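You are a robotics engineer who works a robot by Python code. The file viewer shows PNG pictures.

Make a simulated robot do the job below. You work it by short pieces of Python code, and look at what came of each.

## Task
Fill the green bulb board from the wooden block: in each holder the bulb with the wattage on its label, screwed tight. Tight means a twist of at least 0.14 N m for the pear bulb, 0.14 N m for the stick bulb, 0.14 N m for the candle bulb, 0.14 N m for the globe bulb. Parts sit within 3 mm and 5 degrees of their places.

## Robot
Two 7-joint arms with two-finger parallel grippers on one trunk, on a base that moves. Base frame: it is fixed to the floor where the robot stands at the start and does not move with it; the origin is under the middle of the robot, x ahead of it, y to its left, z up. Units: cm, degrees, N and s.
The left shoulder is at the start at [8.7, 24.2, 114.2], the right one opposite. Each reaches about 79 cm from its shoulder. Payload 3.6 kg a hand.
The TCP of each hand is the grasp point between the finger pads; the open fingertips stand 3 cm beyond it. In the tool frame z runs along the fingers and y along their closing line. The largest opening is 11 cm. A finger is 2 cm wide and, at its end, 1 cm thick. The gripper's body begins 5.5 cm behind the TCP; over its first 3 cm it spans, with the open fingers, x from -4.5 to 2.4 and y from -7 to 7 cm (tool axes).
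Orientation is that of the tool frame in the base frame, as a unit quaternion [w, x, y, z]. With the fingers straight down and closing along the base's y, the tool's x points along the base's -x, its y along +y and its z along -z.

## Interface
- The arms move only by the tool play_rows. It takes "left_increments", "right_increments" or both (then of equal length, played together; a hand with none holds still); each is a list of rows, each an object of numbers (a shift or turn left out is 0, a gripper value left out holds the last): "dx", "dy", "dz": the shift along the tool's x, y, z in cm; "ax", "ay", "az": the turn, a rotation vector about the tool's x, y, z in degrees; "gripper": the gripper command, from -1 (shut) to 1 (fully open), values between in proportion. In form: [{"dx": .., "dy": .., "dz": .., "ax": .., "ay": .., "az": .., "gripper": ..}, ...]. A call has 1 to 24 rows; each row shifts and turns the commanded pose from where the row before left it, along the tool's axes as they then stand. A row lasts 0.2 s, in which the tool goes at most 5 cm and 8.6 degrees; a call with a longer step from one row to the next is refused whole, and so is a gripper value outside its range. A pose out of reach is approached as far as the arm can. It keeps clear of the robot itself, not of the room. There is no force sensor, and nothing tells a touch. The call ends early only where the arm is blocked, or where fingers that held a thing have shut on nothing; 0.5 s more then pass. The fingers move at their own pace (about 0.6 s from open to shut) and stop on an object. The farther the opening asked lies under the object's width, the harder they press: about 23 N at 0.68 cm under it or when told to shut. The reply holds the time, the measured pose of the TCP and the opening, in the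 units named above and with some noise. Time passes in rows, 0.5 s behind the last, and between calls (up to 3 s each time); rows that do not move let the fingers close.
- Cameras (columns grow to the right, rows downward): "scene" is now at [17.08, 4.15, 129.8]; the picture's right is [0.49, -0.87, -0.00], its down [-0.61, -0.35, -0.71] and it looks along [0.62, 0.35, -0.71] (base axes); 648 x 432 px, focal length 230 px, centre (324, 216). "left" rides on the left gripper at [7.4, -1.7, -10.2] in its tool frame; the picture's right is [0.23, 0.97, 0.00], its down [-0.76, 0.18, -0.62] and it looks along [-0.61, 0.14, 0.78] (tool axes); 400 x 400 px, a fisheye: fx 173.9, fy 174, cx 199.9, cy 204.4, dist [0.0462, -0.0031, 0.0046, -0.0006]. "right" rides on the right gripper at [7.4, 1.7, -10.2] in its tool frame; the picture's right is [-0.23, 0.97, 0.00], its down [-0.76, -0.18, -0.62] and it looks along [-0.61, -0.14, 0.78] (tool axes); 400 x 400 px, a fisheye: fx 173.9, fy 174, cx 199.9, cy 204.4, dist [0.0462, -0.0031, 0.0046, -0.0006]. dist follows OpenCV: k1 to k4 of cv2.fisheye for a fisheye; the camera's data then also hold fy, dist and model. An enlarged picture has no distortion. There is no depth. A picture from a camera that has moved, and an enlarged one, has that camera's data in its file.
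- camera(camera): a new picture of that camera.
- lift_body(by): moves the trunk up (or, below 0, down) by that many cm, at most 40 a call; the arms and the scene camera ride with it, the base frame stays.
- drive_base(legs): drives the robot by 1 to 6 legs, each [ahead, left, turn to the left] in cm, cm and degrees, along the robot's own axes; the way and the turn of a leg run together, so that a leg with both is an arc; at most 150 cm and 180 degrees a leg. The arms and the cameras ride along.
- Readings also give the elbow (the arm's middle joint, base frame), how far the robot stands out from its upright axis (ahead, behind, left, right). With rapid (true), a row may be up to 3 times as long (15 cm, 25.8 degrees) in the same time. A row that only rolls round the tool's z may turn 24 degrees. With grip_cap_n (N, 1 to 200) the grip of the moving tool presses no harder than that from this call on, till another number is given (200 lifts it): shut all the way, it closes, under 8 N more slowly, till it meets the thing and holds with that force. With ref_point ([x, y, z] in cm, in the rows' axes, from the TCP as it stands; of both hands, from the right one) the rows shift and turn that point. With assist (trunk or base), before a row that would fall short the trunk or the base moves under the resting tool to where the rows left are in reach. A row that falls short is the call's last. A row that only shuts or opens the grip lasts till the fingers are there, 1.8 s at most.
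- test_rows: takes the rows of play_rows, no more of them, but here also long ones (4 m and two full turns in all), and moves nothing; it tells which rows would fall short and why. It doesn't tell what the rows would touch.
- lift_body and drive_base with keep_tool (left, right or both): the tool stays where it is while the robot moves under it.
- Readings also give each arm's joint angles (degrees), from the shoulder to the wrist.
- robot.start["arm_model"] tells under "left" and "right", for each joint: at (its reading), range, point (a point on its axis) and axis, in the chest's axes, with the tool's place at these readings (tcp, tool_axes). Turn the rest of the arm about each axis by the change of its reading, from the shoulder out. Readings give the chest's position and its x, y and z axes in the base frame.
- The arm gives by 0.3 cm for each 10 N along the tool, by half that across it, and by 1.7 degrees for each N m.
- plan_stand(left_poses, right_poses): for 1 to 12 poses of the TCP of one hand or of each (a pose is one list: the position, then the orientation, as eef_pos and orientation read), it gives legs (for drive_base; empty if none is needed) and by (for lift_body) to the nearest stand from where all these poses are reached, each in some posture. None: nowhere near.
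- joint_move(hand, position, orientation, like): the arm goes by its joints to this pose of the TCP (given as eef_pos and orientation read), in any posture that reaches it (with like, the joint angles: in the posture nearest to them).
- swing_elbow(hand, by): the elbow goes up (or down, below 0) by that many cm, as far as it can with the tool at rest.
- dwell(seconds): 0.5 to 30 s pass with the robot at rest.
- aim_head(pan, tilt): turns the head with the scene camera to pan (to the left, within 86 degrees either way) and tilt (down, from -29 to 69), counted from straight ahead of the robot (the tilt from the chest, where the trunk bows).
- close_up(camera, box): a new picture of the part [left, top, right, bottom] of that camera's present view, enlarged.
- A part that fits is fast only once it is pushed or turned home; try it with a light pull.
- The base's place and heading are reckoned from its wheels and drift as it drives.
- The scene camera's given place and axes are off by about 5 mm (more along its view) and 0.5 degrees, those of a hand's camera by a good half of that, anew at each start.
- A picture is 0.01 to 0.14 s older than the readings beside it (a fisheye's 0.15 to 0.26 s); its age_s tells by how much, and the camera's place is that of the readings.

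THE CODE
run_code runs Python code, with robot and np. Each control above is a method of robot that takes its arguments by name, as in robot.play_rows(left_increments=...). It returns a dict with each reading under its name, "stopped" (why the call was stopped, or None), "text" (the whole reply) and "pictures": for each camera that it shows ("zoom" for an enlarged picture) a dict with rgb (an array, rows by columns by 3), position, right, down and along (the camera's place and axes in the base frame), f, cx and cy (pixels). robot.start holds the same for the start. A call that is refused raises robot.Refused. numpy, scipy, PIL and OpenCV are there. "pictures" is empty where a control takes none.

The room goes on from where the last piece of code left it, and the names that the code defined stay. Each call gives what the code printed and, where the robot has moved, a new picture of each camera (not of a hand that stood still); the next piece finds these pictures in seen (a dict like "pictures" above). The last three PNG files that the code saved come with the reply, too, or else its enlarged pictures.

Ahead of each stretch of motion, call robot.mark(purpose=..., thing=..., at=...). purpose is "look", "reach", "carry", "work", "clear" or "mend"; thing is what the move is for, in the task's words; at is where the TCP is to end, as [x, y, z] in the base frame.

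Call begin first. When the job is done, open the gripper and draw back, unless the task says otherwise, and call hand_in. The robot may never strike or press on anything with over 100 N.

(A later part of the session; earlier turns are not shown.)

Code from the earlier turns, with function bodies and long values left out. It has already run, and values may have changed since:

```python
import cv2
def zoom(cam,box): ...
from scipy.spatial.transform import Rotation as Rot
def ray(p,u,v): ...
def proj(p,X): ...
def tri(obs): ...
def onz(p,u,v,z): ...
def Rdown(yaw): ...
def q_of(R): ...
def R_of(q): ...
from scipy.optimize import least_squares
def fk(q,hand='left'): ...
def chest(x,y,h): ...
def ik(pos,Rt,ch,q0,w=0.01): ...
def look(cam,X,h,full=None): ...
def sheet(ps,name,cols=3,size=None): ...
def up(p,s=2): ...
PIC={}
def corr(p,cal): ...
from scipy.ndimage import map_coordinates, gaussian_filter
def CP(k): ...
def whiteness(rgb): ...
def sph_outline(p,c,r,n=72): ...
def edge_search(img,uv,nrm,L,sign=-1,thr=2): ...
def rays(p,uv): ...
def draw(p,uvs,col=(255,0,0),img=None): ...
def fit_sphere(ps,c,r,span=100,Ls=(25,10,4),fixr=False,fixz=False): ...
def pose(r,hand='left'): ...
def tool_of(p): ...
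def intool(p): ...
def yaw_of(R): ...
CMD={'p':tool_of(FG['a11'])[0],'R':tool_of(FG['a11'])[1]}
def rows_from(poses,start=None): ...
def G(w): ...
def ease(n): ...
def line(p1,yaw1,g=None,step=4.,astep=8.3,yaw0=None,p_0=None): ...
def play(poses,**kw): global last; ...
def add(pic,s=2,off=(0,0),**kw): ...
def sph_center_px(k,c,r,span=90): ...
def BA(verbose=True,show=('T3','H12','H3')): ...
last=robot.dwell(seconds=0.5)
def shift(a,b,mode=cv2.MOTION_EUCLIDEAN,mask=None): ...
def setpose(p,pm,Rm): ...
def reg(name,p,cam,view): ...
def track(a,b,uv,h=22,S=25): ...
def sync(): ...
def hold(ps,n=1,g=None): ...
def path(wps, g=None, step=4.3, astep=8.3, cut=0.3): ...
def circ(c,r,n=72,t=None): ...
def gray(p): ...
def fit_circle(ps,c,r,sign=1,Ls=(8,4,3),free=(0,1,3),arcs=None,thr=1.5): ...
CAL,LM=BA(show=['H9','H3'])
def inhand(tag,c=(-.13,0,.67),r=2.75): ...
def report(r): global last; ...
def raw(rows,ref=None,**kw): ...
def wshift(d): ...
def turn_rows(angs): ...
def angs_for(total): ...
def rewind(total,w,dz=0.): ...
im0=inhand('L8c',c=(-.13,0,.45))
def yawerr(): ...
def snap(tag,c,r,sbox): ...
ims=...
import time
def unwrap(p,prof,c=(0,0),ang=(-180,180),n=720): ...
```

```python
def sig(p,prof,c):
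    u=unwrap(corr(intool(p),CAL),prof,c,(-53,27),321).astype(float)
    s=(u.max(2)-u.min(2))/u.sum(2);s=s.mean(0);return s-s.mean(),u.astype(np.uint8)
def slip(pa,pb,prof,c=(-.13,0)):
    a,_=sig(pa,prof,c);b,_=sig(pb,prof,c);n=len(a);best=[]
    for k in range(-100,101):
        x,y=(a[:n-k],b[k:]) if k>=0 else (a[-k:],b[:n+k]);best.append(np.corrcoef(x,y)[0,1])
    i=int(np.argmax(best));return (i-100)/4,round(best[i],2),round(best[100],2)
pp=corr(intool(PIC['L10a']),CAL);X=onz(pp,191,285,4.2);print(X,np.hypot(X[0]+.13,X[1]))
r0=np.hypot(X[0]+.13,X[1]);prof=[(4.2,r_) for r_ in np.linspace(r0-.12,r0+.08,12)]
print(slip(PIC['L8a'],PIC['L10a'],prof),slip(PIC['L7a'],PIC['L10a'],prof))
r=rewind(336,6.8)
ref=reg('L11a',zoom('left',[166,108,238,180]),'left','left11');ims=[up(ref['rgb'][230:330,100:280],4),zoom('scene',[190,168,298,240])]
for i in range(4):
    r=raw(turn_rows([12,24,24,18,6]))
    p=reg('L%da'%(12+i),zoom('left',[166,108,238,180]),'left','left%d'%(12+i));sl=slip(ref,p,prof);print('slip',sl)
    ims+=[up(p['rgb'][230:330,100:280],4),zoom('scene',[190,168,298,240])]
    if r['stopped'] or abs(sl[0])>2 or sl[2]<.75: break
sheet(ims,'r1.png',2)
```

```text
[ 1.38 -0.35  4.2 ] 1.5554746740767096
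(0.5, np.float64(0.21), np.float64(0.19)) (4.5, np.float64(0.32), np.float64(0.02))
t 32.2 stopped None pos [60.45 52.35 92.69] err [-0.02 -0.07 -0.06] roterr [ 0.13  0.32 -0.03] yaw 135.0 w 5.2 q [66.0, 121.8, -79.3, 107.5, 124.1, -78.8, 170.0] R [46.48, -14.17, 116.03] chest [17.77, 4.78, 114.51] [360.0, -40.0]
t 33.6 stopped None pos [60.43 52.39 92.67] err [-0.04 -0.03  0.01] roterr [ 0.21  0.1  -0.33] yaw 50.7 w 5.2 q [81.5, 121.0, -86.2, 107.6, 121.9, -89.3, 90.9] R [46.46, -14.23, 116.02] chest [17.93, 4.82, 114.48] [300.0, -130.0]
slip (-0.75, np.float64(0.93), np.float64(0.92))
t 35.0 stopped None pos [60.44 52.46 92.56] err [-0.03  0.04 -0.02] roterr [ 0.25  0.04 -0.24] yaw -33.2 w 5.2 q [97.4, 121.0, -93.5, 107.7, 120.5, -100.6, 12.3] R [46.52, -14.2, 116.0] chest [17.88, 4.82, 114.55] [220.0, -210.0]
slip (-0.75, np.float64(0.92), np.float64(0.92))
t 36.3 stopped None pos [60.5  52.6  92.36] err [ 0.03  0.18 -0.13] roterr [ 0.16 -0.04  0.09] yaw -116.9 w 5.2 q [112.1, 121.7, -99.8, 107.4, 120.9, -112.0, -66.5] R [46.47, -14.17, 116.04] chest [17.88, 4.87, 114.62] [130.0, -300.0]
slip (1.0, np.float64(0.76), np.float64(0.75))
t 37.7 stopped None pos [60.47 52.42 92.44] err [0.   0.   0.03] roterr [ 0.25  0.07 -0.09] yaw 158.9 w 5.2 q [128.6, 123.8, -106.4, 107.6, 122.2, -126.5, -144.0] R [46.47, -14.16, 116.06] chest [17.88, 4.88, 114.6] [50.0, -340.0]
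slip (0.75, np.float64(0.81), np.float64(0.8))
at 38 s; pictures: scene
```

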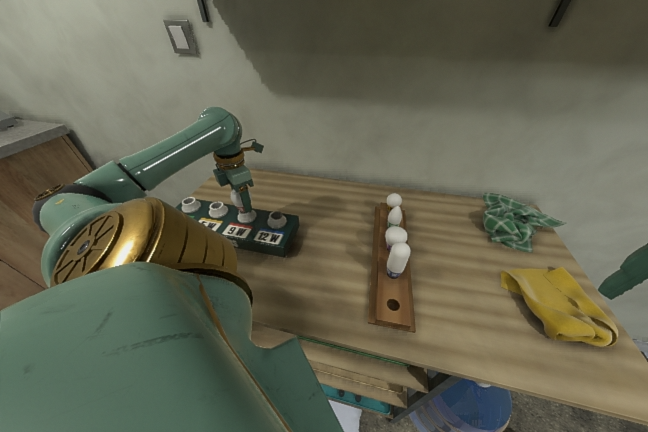

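View /workdir/runs/start0/r1.png

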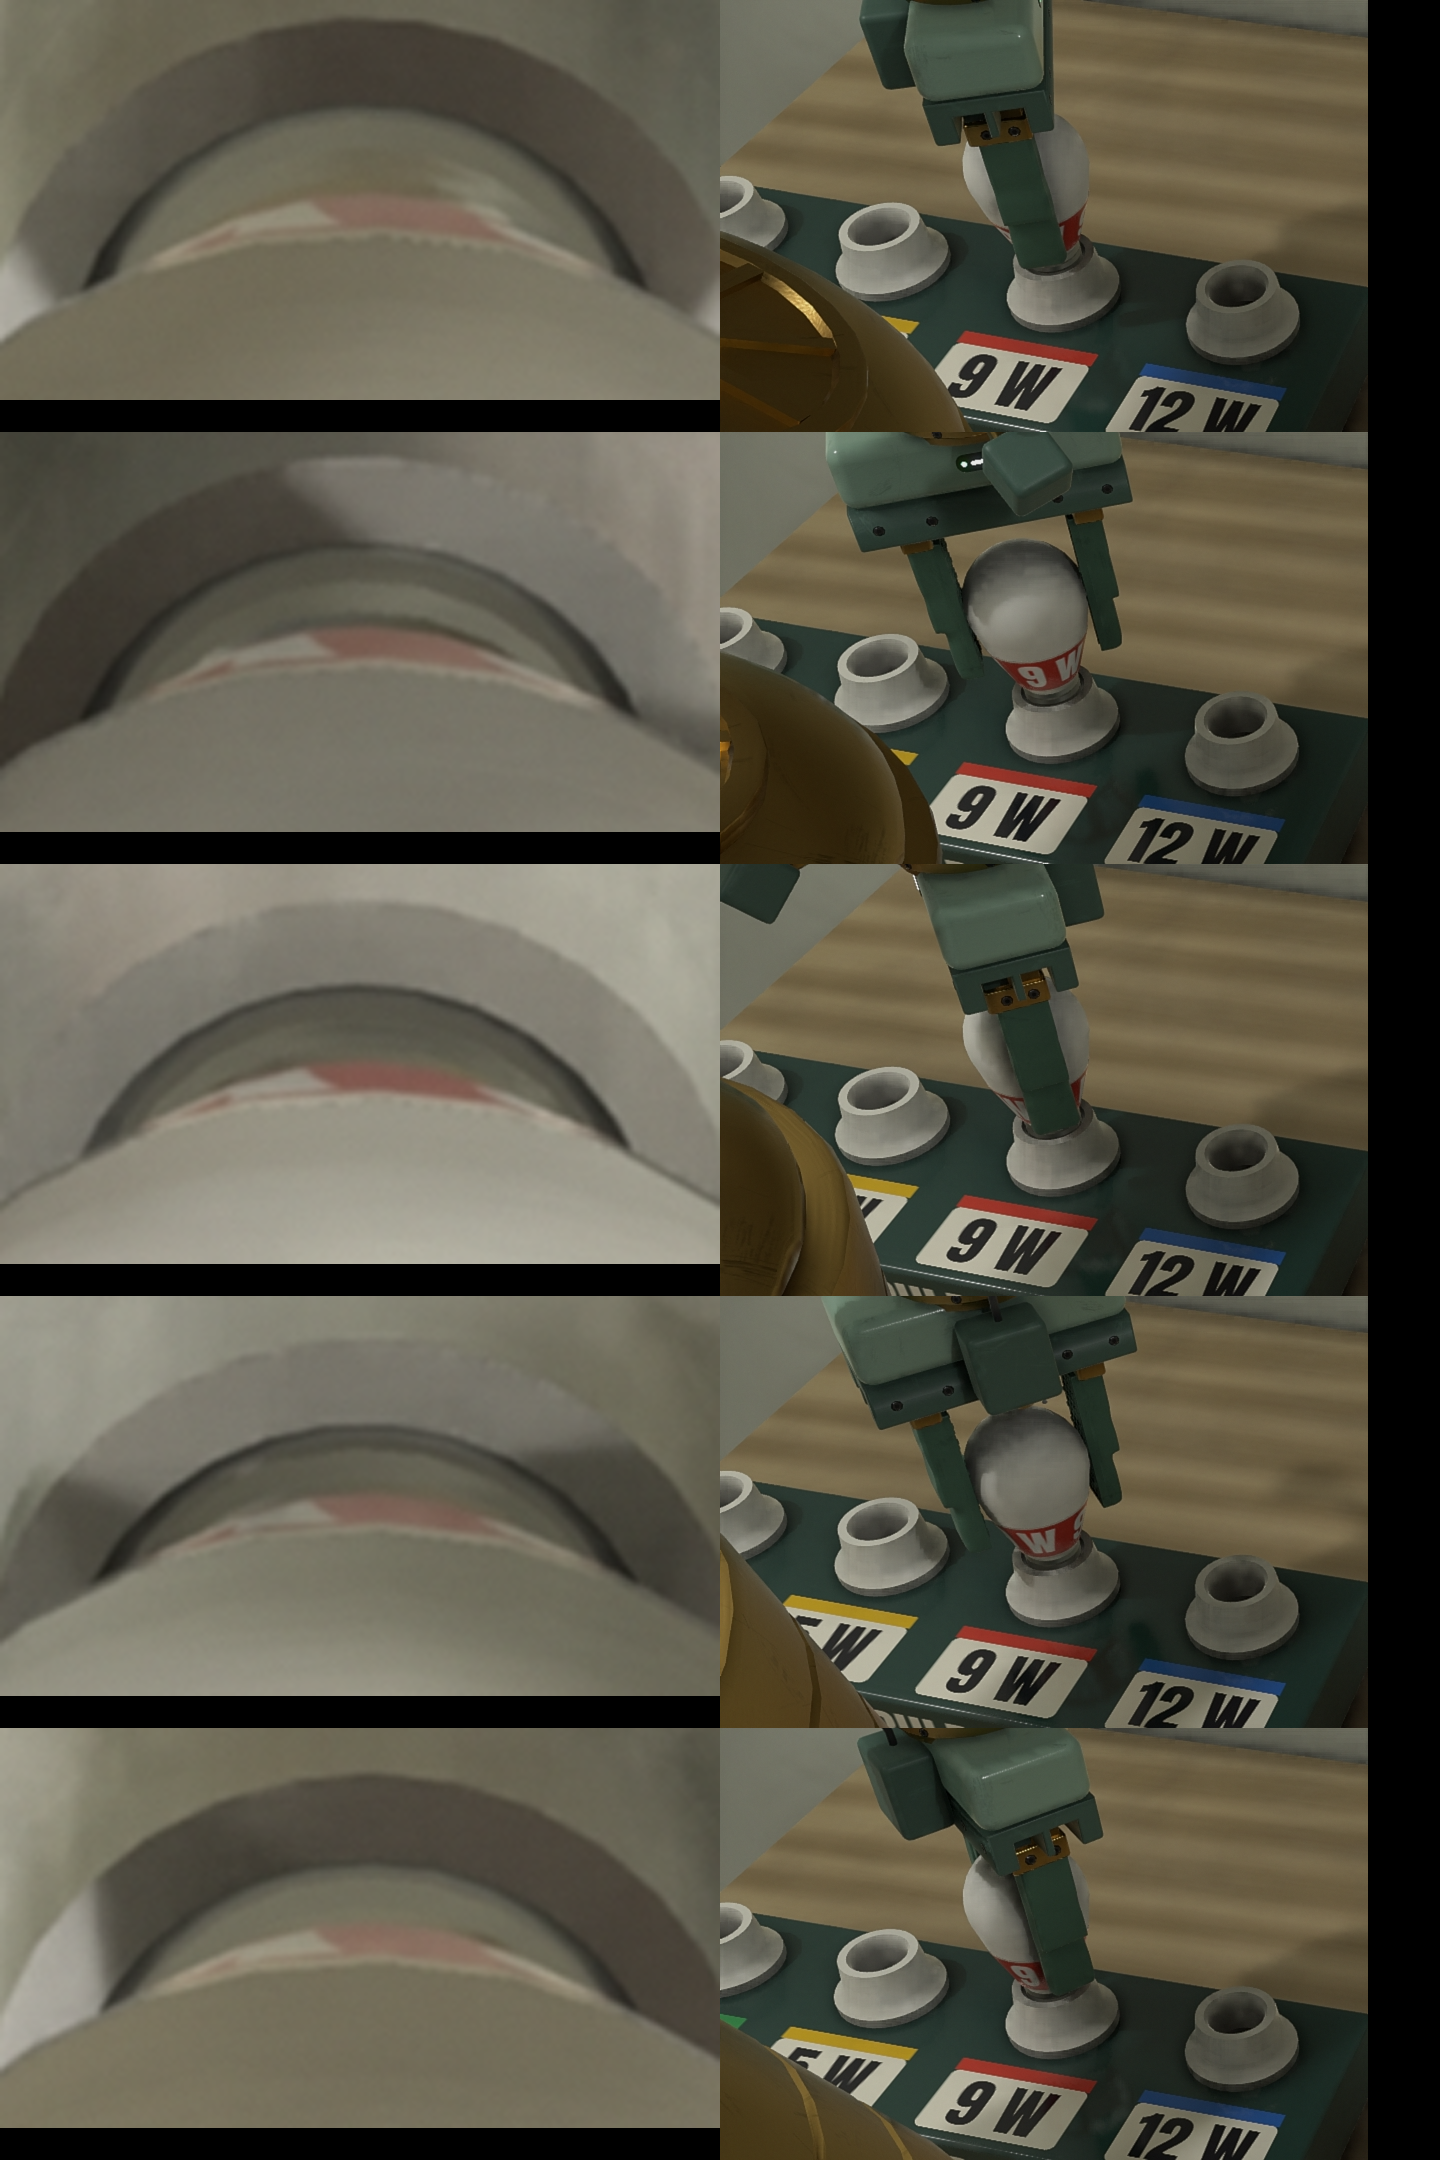

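```python
r=rewind(336,6.8,dz=-.15)
ref=reg('L16a',zoom('left',[166,108,238,180]),'left','left16');ims=[up(ref['rgb'][230:330,100:280],4),zoom('scene',[190,168,298,240])]
for i,a in enumerate([[12,24,24,18,6],[12,24,18,6],[12,24,18,6],[12,24,18,6],[12,24,18,6]]):
    r=raw(turn_rows(a))
    p=reg('L%da'%(17+i),zoom('left',[166,108,238,180]),'left','left%d'%(17+i));sl=slip(ref,p,prof);print('slip',sl)
    ims+=[up(p['rgb'][230:330,100:280],4),zoom('scene',[190,168,298,240])]
    if r['stopped'] or abs(sl[0])>2 or sl[2]<.6: break
sheet(ims,'s1.png',2);time.sleep(1)
```

```text
t 43.0 stopped None pos [60.45 52.33 92.56] err [-0.02 -0.09  0.  ] roterr [-0.06  0.15  0.23] yaw 135.2 w 5.25 q [64.3, 121.9, -78.8, 107.2, 124.9, -77.3, 168.9] R [46.47, -14.22, 116.03] chest [17.88, 4.83, 114.61] [360.0, -40.0]
t 44.6 stopped None pos [60.48 52.34 92.45] err [ 0.01 -0.08 -0.02] roterr [-0.05  0.1   0.44] yaw 51.4 w 5.21 q [80.4, 120.9, -85.9, 107.5, 121.9, -88.3, 91.0] R [46.53, -14.15, 116.02] chest [17.91, 4.91, 114.67] [300.0, -130.0]
slip (-16.25, np.float64(0.78), np.float64(0.64))
at 45 s; pictures: scene, left, s1.png
```

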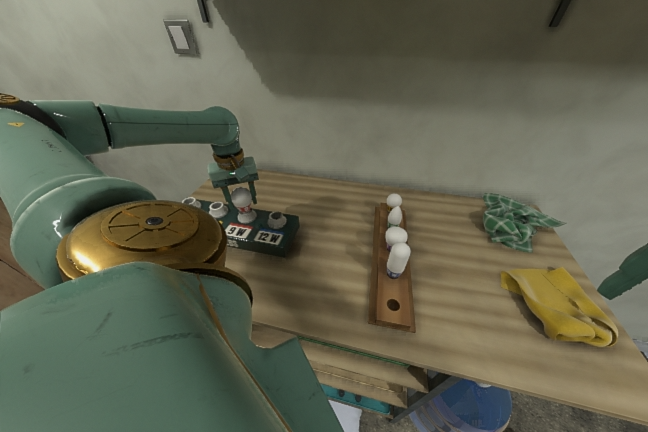

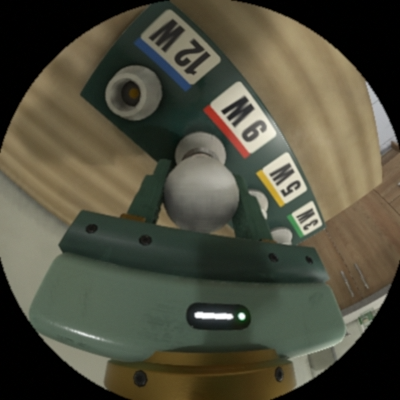

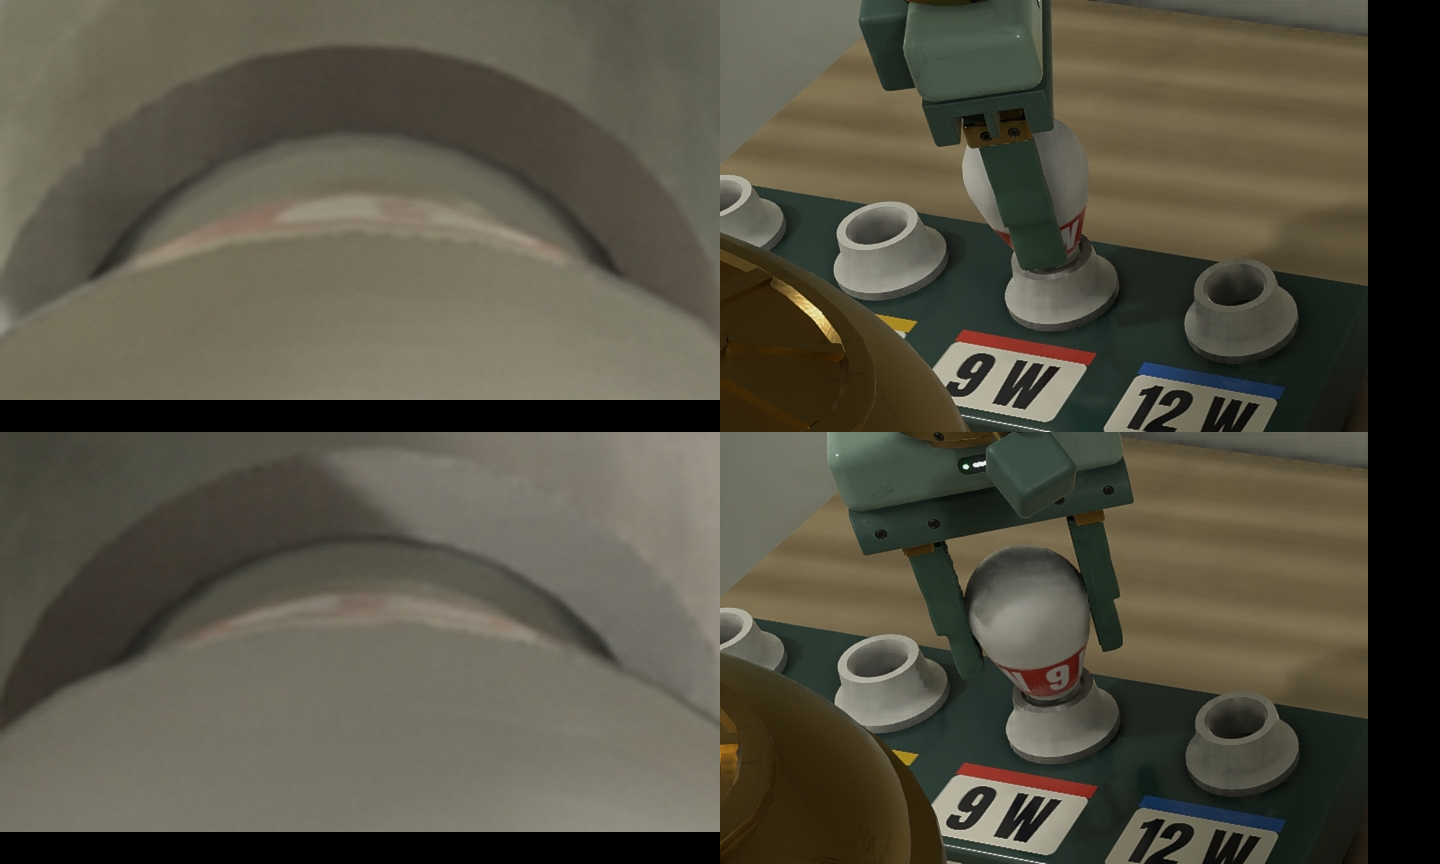

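```python
SB=[190,168,298,240]
s_before=zoom('scene',SB)
r=raw([{'az':4},{'az':4},{'az':3},{'az':1},{'az':0}])
s_after=zoom('scene',SB)
BX=[[130,10,226,106],[200,76,284,160],[250,150,324,224],[96,58,170,132]]
loaded=[reg('L18_%d'%i,zoom('left',b),'left','left18') for i,b in enumerate(BX)]
p=reg('L18a',zoom('left',[166,108,238,180]),'left','left18')
im=inhand('L18c',c=(-.1,0,.4))
sheet([up(s_before['rgb'][170:340,240:420],4),up(s_after['rgb'][170:340,240:420],4),up(PIC['L17a']['rgb'][230:330,100:280],4),up(p['rgb'][230:330,100:280],4)],'t1.png',2);time.sleep(1)
```

```text
t 45.9 stopped None pos [60.48 52.33 92.42] err [ 0.01 -0.09 -0.05] roterr [-0.04  0.11  0.26] yaw 39.3 w 5.34 q [81.6, 120.8, -86.6, 107.3, 121.9, -89.0, 79.2] R [46.5, -14.2, 116.02] chest [17.9, 4.86, 114.67] [290.0, -100.0]
in hand [-0.07 -0.02  0.42  2.75] 0.009
at 46 s; pictures: scene, left, t1.png
```

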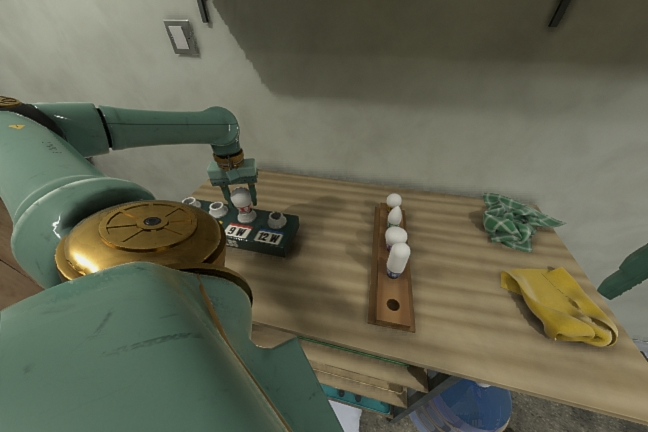

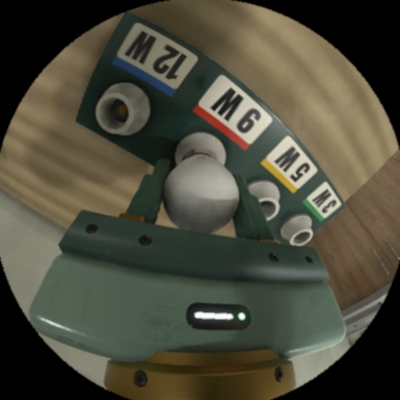

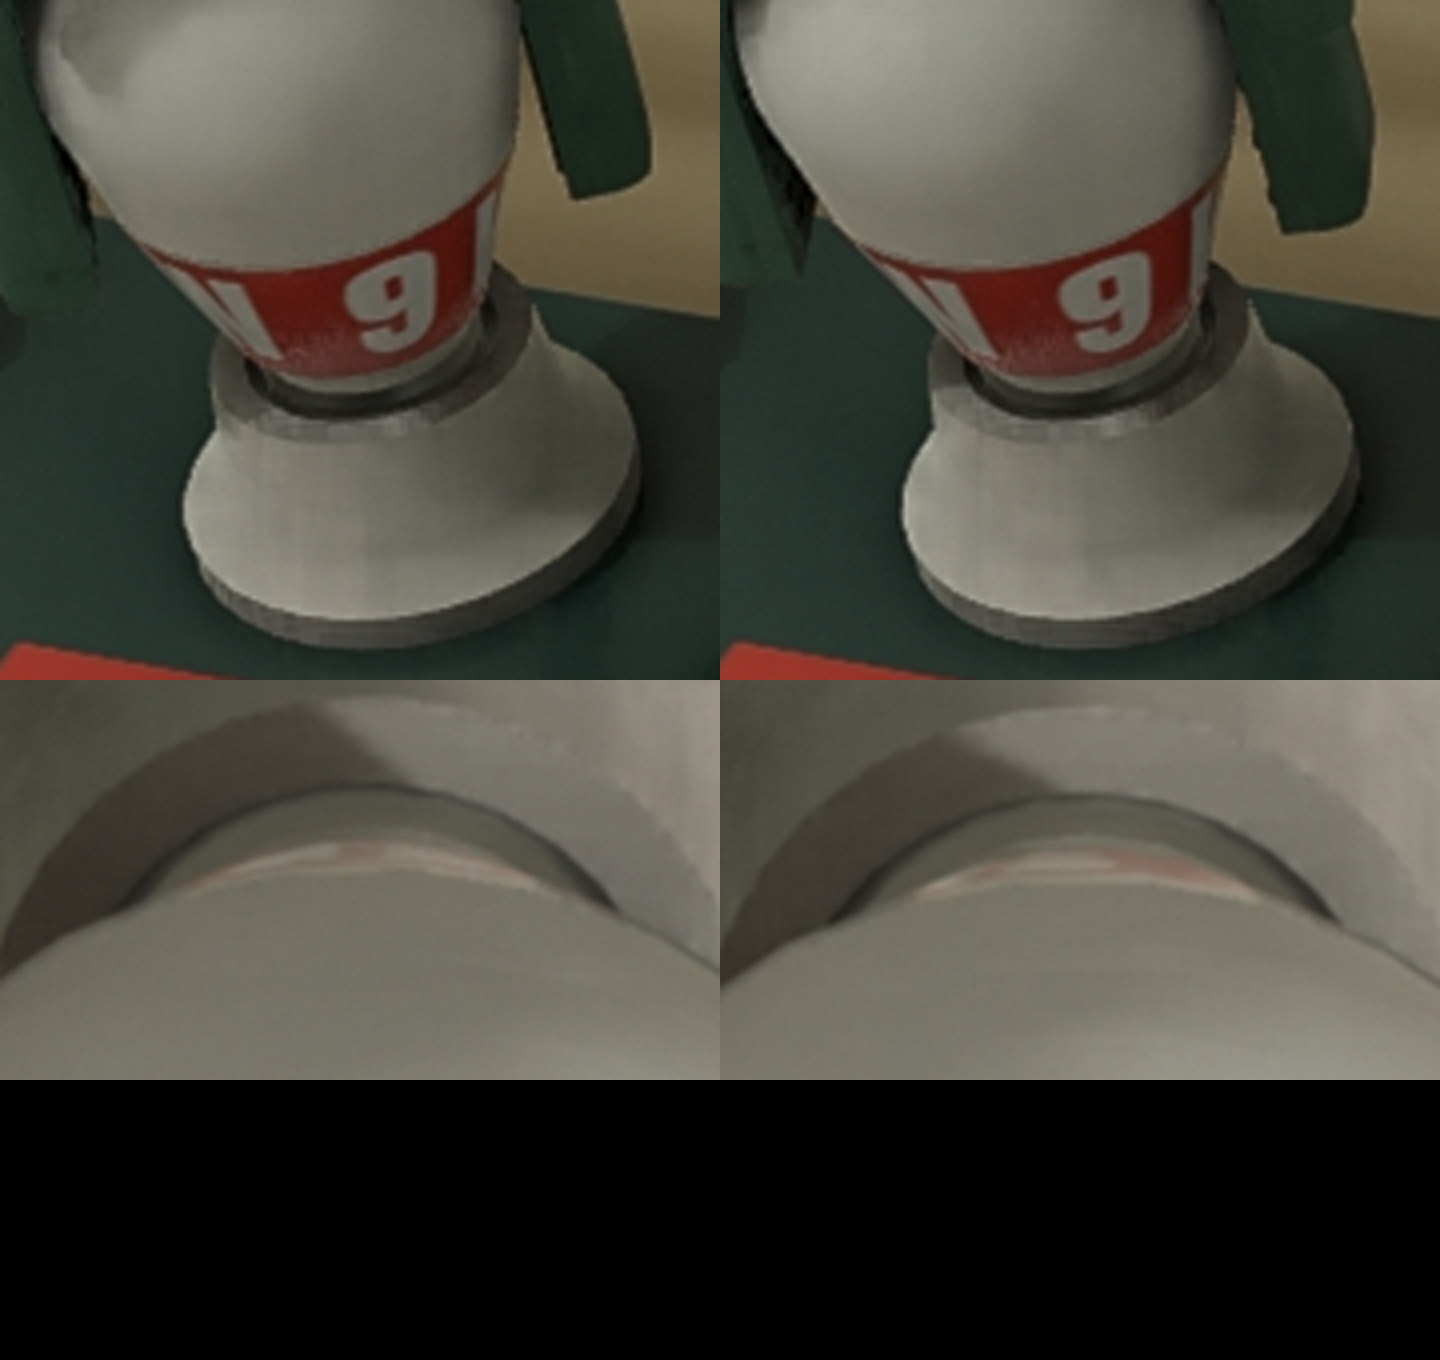

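```python
dirB=(LM['H3']-LM['H12'])*[1,1,0];dirB/=np.linalg.norm(dirB);nB=np.array([dirB[1],-dirB[0],0]);ZB=84.53
print('board dir',np.degrees(np.arctan2(dirB[1],dirB[0])),nB)
def posed(p,pm,Rm):
    q=dict(p,cam='left',view=None);setpose(q,np.array(pm,float),Rm);return corr(q,CAL)
LABS=[(LM['SBR']+LM['SBL'])/2+dirB*9.47*i for i in range(4)]
def label_pts(p,off,sign):
    out=[]
    for c in LABS:
        X=c-nB*off+np.outer(np.linspace(-2.7,2.7,40),dirB)
        if ((X-p['position'])@p['along']).min()<1: continue
        uv=proj(p,X);n=proj(p,X-nB*.05)-uv;sc=np.linalg.norm(n,axis=1).mean()/.05;n/=np.linalg.norm(n,axis=1,keepdims=True)
        e=edge_search(gaussian_filter(p['rgb'].min(2).astype(float),.7),uv,n,.3*sc,sign=sign,thr=8)
        if len(e)>15:
            d=rays(p,e);out.append(p['position']+d*((ZB-p['position'][2])/d[:,2])[:,None])
    return np.concatenate(out) if out else np.zeros((0,3))
def board_angle(pics,pm,Rm):
    res=[]
    for off,sg in [(.72,1),(4.5,-1)]:
        X=np.concatenate([label_pts(posed(p,pm,Rm),off,sg) for p in pics])
        if len(X)<15: continue
        a=(X-LABS[0])@dirB;b=-(X-LABS[0])@nB
        s=least_squares(lambda w:w[0]+w[1]*(a-a.mean())-b,[np.median(b),0],loss='cauchy',f_scale=.01)
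        res.append((len(X),round(float(s.x[0]),2),'lag %.2f'%-np.degrees(s.x[1]),round(float(np.median(abs(s.fun))),3)))
    return res
for ks,yw in [(['L4a','L4b'],122),(['L4b'],122),(['L7b'],150),(['L10b'],159),(['L18_0','L18_1','L18_2'],39),(['L18_0'],39),(['L18_1'],39)]:
    print(ks,board_angle([PIC[k] for k in ks],PIC[ks[0]]['tool'][0],Rdown(yw)))
print(yaw_of(CMD['R']))
```

```text
board dir 107.24878156731964 [0.96 0.3  0.  ]
['L4a', 'L4b'] [(71, 0.68, 'lag 0.18', 0.003), (40, 4.47, 'lag 0.23', 0.002)]
['L4b'] [(40, 0.69, 'lag 0.31', 0.003), (40, 4.47, 'lag 0.23', 0.002)]
['L7b'] []
['L10b'] []
['L18_0', 'L18_1', 'L18_2'] [(80, 0.61, 'lag 0.77', 0.002), (109, 4.34, 'lag 0.78', 0.003)]
['L18_0'] [(40, 0.67, 'lag 0.88', 0.002), (69, 4.37, 'lag 0.76', 0.002)]
['L18_1'] [(40, 0.54, 'lag 0.83', 0.002), (40, 4.29, 'lag 0.78', 0.002)]
39.00000000000002
at 46 s; pictures: none, as the robot has not moved
```

```python
robot.mark(purpose='clear',thing='pear bulb (9 W)',at=[60.47,52.42,100])
r=raw([{'gripper':G(7.0)},{'dz':0}])
free=[reg('L19_%d'%i,zoom('left',b),'left','left19') for i,b in enumerate(BX+[[228,166,300,238],[262,192,334,264],[166,108,238,180]])]
print(board_angle(free[:3],PIC['L18_0']['tool'][0],Rdown(39)))
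for a,b in zip(loaded,free): print(shift(a,b))
s_rel=zoom('scene',SB)
sheet(free,'u1.png',4);sheet([up(s_after['rgb'][170:340,240:420],4),up(s_rel['rgb'][170:340,240:420],4)],'u2.png',2);time.sleep(1)
```

```text
t 46.7 stopped None pos [60.41 52.49 92.41] err [-0.06  0.07 -0.06] roterr [-0.04  0.11  0.26] yaw 39.3 w 7.04 q [81.6, 120.7, -86.6, 107.3, 121.8, -89.0, 79.2] R [46.51, -14.16, 116.03] chest [17.9, 4.9, 114.67] [290.0, -100.0]
[(120, 0.58, 'lag 0.56', 0.003), (140, 4.34, 'lag 0.55', 0.002)]
(0.9954, array([-1.44, -1.28]), -0.311)
(0.9929, array([ 0.39, -2.4 ]), -0.247)
(0.9737, array([ 2.8 , -2.21]), -0.085)
(0.9961, array([-1.84, -1.12]), -0.26)
at 47 s; pictures: scene, left, u1.png, u2.png
```

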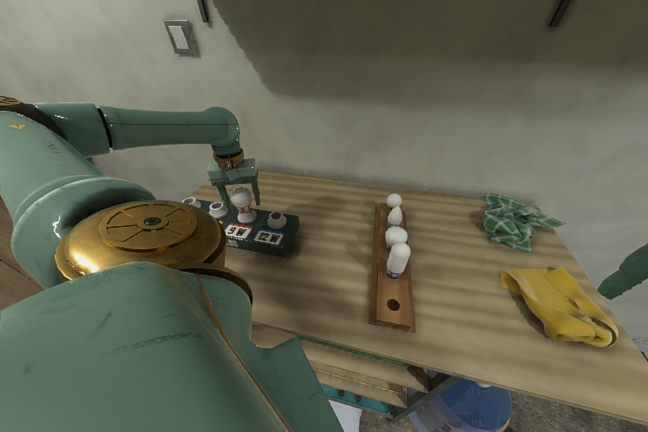

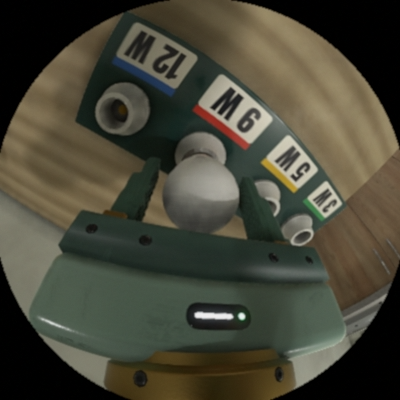

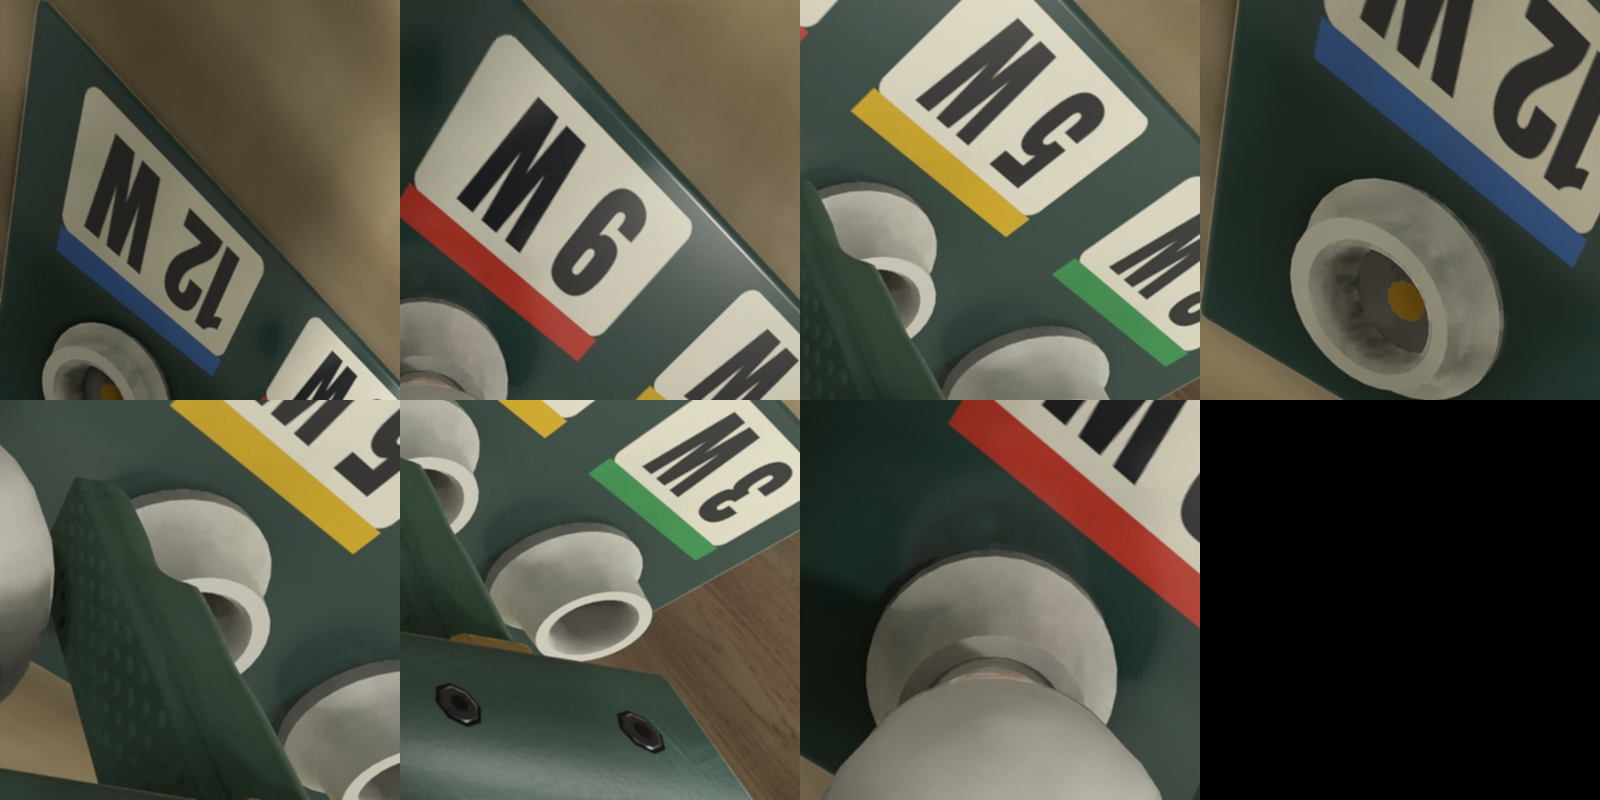

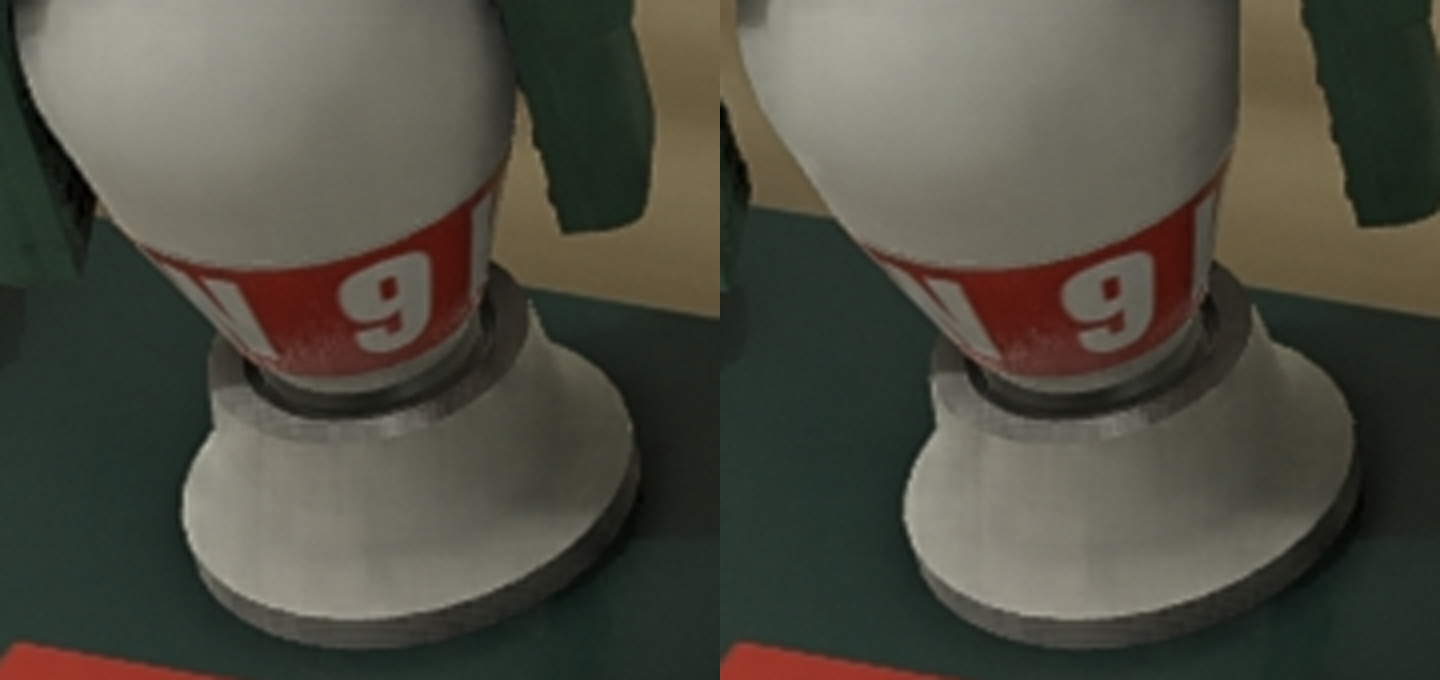

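```python
robot.mark(purpose='work',thing='pear bulb (9 W)',at=[60.47,52.42,92.45])
r=raw([{'gripper':-1},{'az':3},{'az':5},{'az':5},{'az':4},{'az':1},{'az':0}],grip_cap_n=20)
s_after2=zoom('scene',SB)
BX2=[[96,20,186,110],[176,56,260,140],[246,116,322,192],[280,150,352,222]]
loaded=[reg('L20_%d'%i,zoom('left',b),'left','left20') for i,b in enumerate(BX2)]
print(board_angle(loaded,pose(last)[0],CMD['R']))
sheet(loaded,'v1.png',4);sheet([up(s_rel['rgb'][170:340,240:420],4),up(s_after2['rgb'][170:340,240:420],4)],'v2.png',2);time.sleep(1)
```

```text
t 49.5 stopped None pos [60.42 52.5  92.41] err [-0.05  0.08 -0.06] roterr [0.05 0.36 0.79] yaw 21.8 w 5.17 q [84.9, 120.6, -87.9, 107.3, 121.7, -91.8, 63.0] R [46.49, -14.17, 116.03] chest [17.83, 4.93, 114.53] [270.0, -160.0]
[(80, 0.58, 'lag 0.81', 0.004), (112, 4.44, 'lag -0.22', 0.04)]
at 50 s; pictures: scene, left, v1.png, v2.png
```

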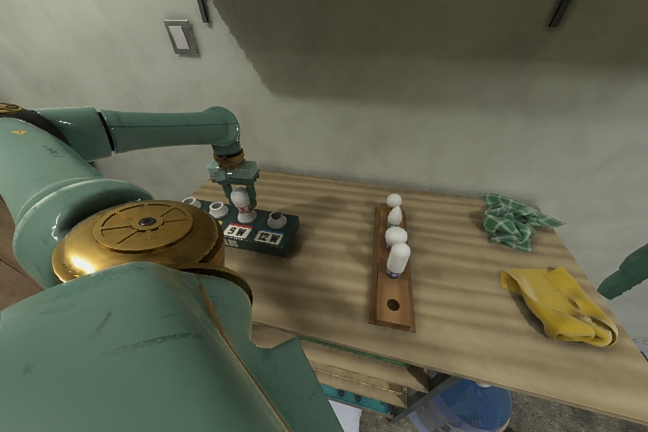

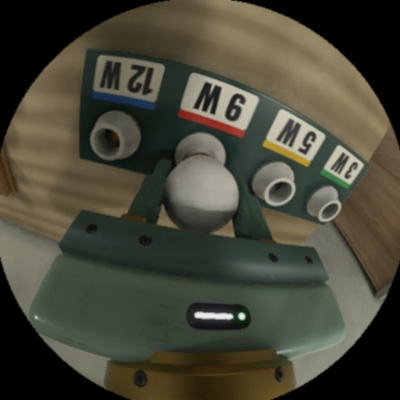

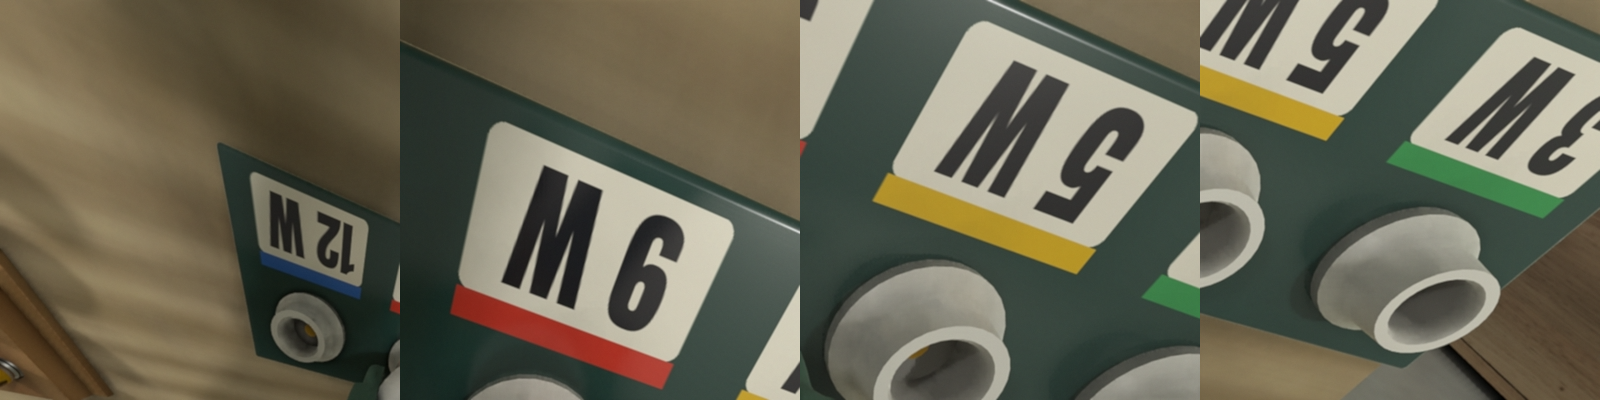

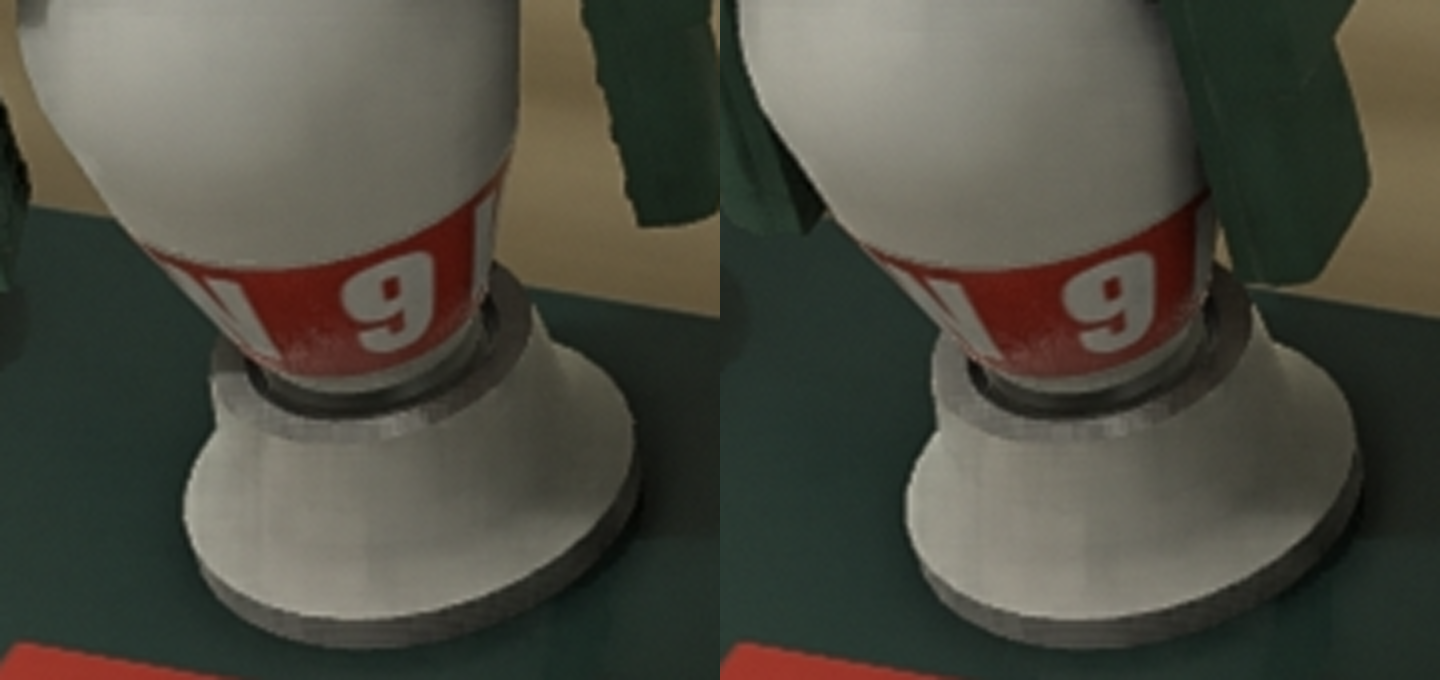

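```python
for p in loaded: print(board_angle([p],pose(last)[0],CMD['R']))
BX2[0]=[86,40,170,124];loaded[0]=reg('L20_0',zoom('left',BX2[0]),'left','left20')
def spring(la,lb,pm,Rm):
    Xs=[];Ds=[]
    for a,b in zip(la,lb):
        pa=posed(a,pm,Rm);ga=cv2.cvtColor(a['rgb'],cv2.COLOR_RGB2GRAY);gb=cv2.cvtColor(b['rgb'],cv2.COLOR_RGB2GRAY)
        gb=np.clip(gb*(ga.mean()/gb.mean()),0,255).astype(np.uint8)
        f0=cv2.goodFeaturesToTrack(ga,120,.03,8,blockSize=7)
        if f0 is None: continue
        f1,st,er=cv2.calcOpticalFlowPyrLK(ga,gb,f0,None,winSize=(25,25),maxLevel=2)
        ok=(st[:,0]==1)&(er[:,0]<12)&(f0[:,0].min(1)>15)&(f0[:,0].max(1)<385)
        d=rays(pa,f0[ok,0]+.5);X=pa['position']+d*((ZB-pa['position'][2])/d[:,2])[:,None]
        u=(X-LABS[0])@dirB;v=-(X-LABS[0])@nB;m=(v>-.3)&(v<4.8)&(u>-4)&(u<32.5)
        Xs.append(X[m]);Ds.append(rays(pa,f1[ok,0]+.5)[m]);o=pa['position']
    X=np.concatenate(Xs);D=np.concatenate(Ds)
    def f(w):
        R=Rot.from_rotvec(np.radians(w[3:]));oo=pm+R.apply(o-pm)+w[:3];v=X-oo
        return np.r_[(np.cross(R.apply(D),v/np.linalg.norm(v,axis=1,keepdims=True))/3e-4).ravel(),w/[.3,.3,.3,.3,.3,3]]
    s=least_squares(f,np.zeros(6),loss='cauchy');sd=np.sqrt(np.diag(np.linalg.inv(s.jac.T@s.jac)))
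    print('n',len(X),'move',s.x,'sd',sd,'-> twist %.2f N m'%(-s.x[5]/1.7));return s.x
spring([PIC['L18_%d'%i] for i in range(4)],[PIC['L19_%d'%i] for i in range(4)],PIC['L18_0']['tool'][0],Rdown(39))
robot.mark(purpose='clear',thing='pear bulb (9 W)',at=[60.47,52.42,100])
r=raw([{'gripper':G(7.0)},{'dz':0}])
free=[reg('L21_%d'%i,zoom('left',b),'left','left21') for i,b in enumerate(BX2+[[80,100,152,172],[238,148,310,220],[288,168,358,238],[166,108,238,180]])]
spring(loaded,free,pose(last)[0],CMD['R'])
for p in free[:4]: print(board_angle([p],pose(last)[0],CMD['R']))
sheet(free,'w1.png',4);time.sleep(1)
```

```text
[(40, 0.64, 'lag 0.99', 0.004), (40, 4.4, 'lag 0.92', 0.003)]
[(40, 0.51, 'lag 0.95', 0.002), (40, 4.25, 'lag 0.92', 0.002)]
[(32, 4.49, 'lag 0.80', 0.001)]
[]
n 123 move [ 0.03  0.03 -0.05  0.01 -0.   -0.24] sd [0.01 0.   0.01 0.02 0.06 0.  ] -> twist 0.14 N m
t 50.3 stopped None pos [60.39 52.52 92.4 ] err [-0.08  0.1  -0.07] roterr [0.03 0.47 0.32] yaw 21.3 w 6.97 q [84.9, 120.7, -88.0, 107.3, 121.7, -91.8, 62.5] R [46.5, -14.17, 116.03] chest [17.85, 4.94, 114.53] [270.0, -160.0]
n 126 move [ 0.06 -0.01 -0.05  0.01  0.01 -0.44] sd [0.01 0.   0.01 0.02 0.06 0.  ] -> twist 0.26 N m
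[(40, 0.66, 'lag 0.52', 0.002), (40, 4.41, 'lag 0.50', 0.001)]
[(40, 0.58, 'lag 0.52', 0.002), (40, 4.33, 'lag 0.47', 0.001)]
[(40, 0.5, 'lag 0.52', 0.001), (36, 4.25, 'lag 0.49', 0.001)]
[(33, 0.49, 'lag 0.50', 0.002)]
at 50 s; pictures: scene, left, w1.png
```

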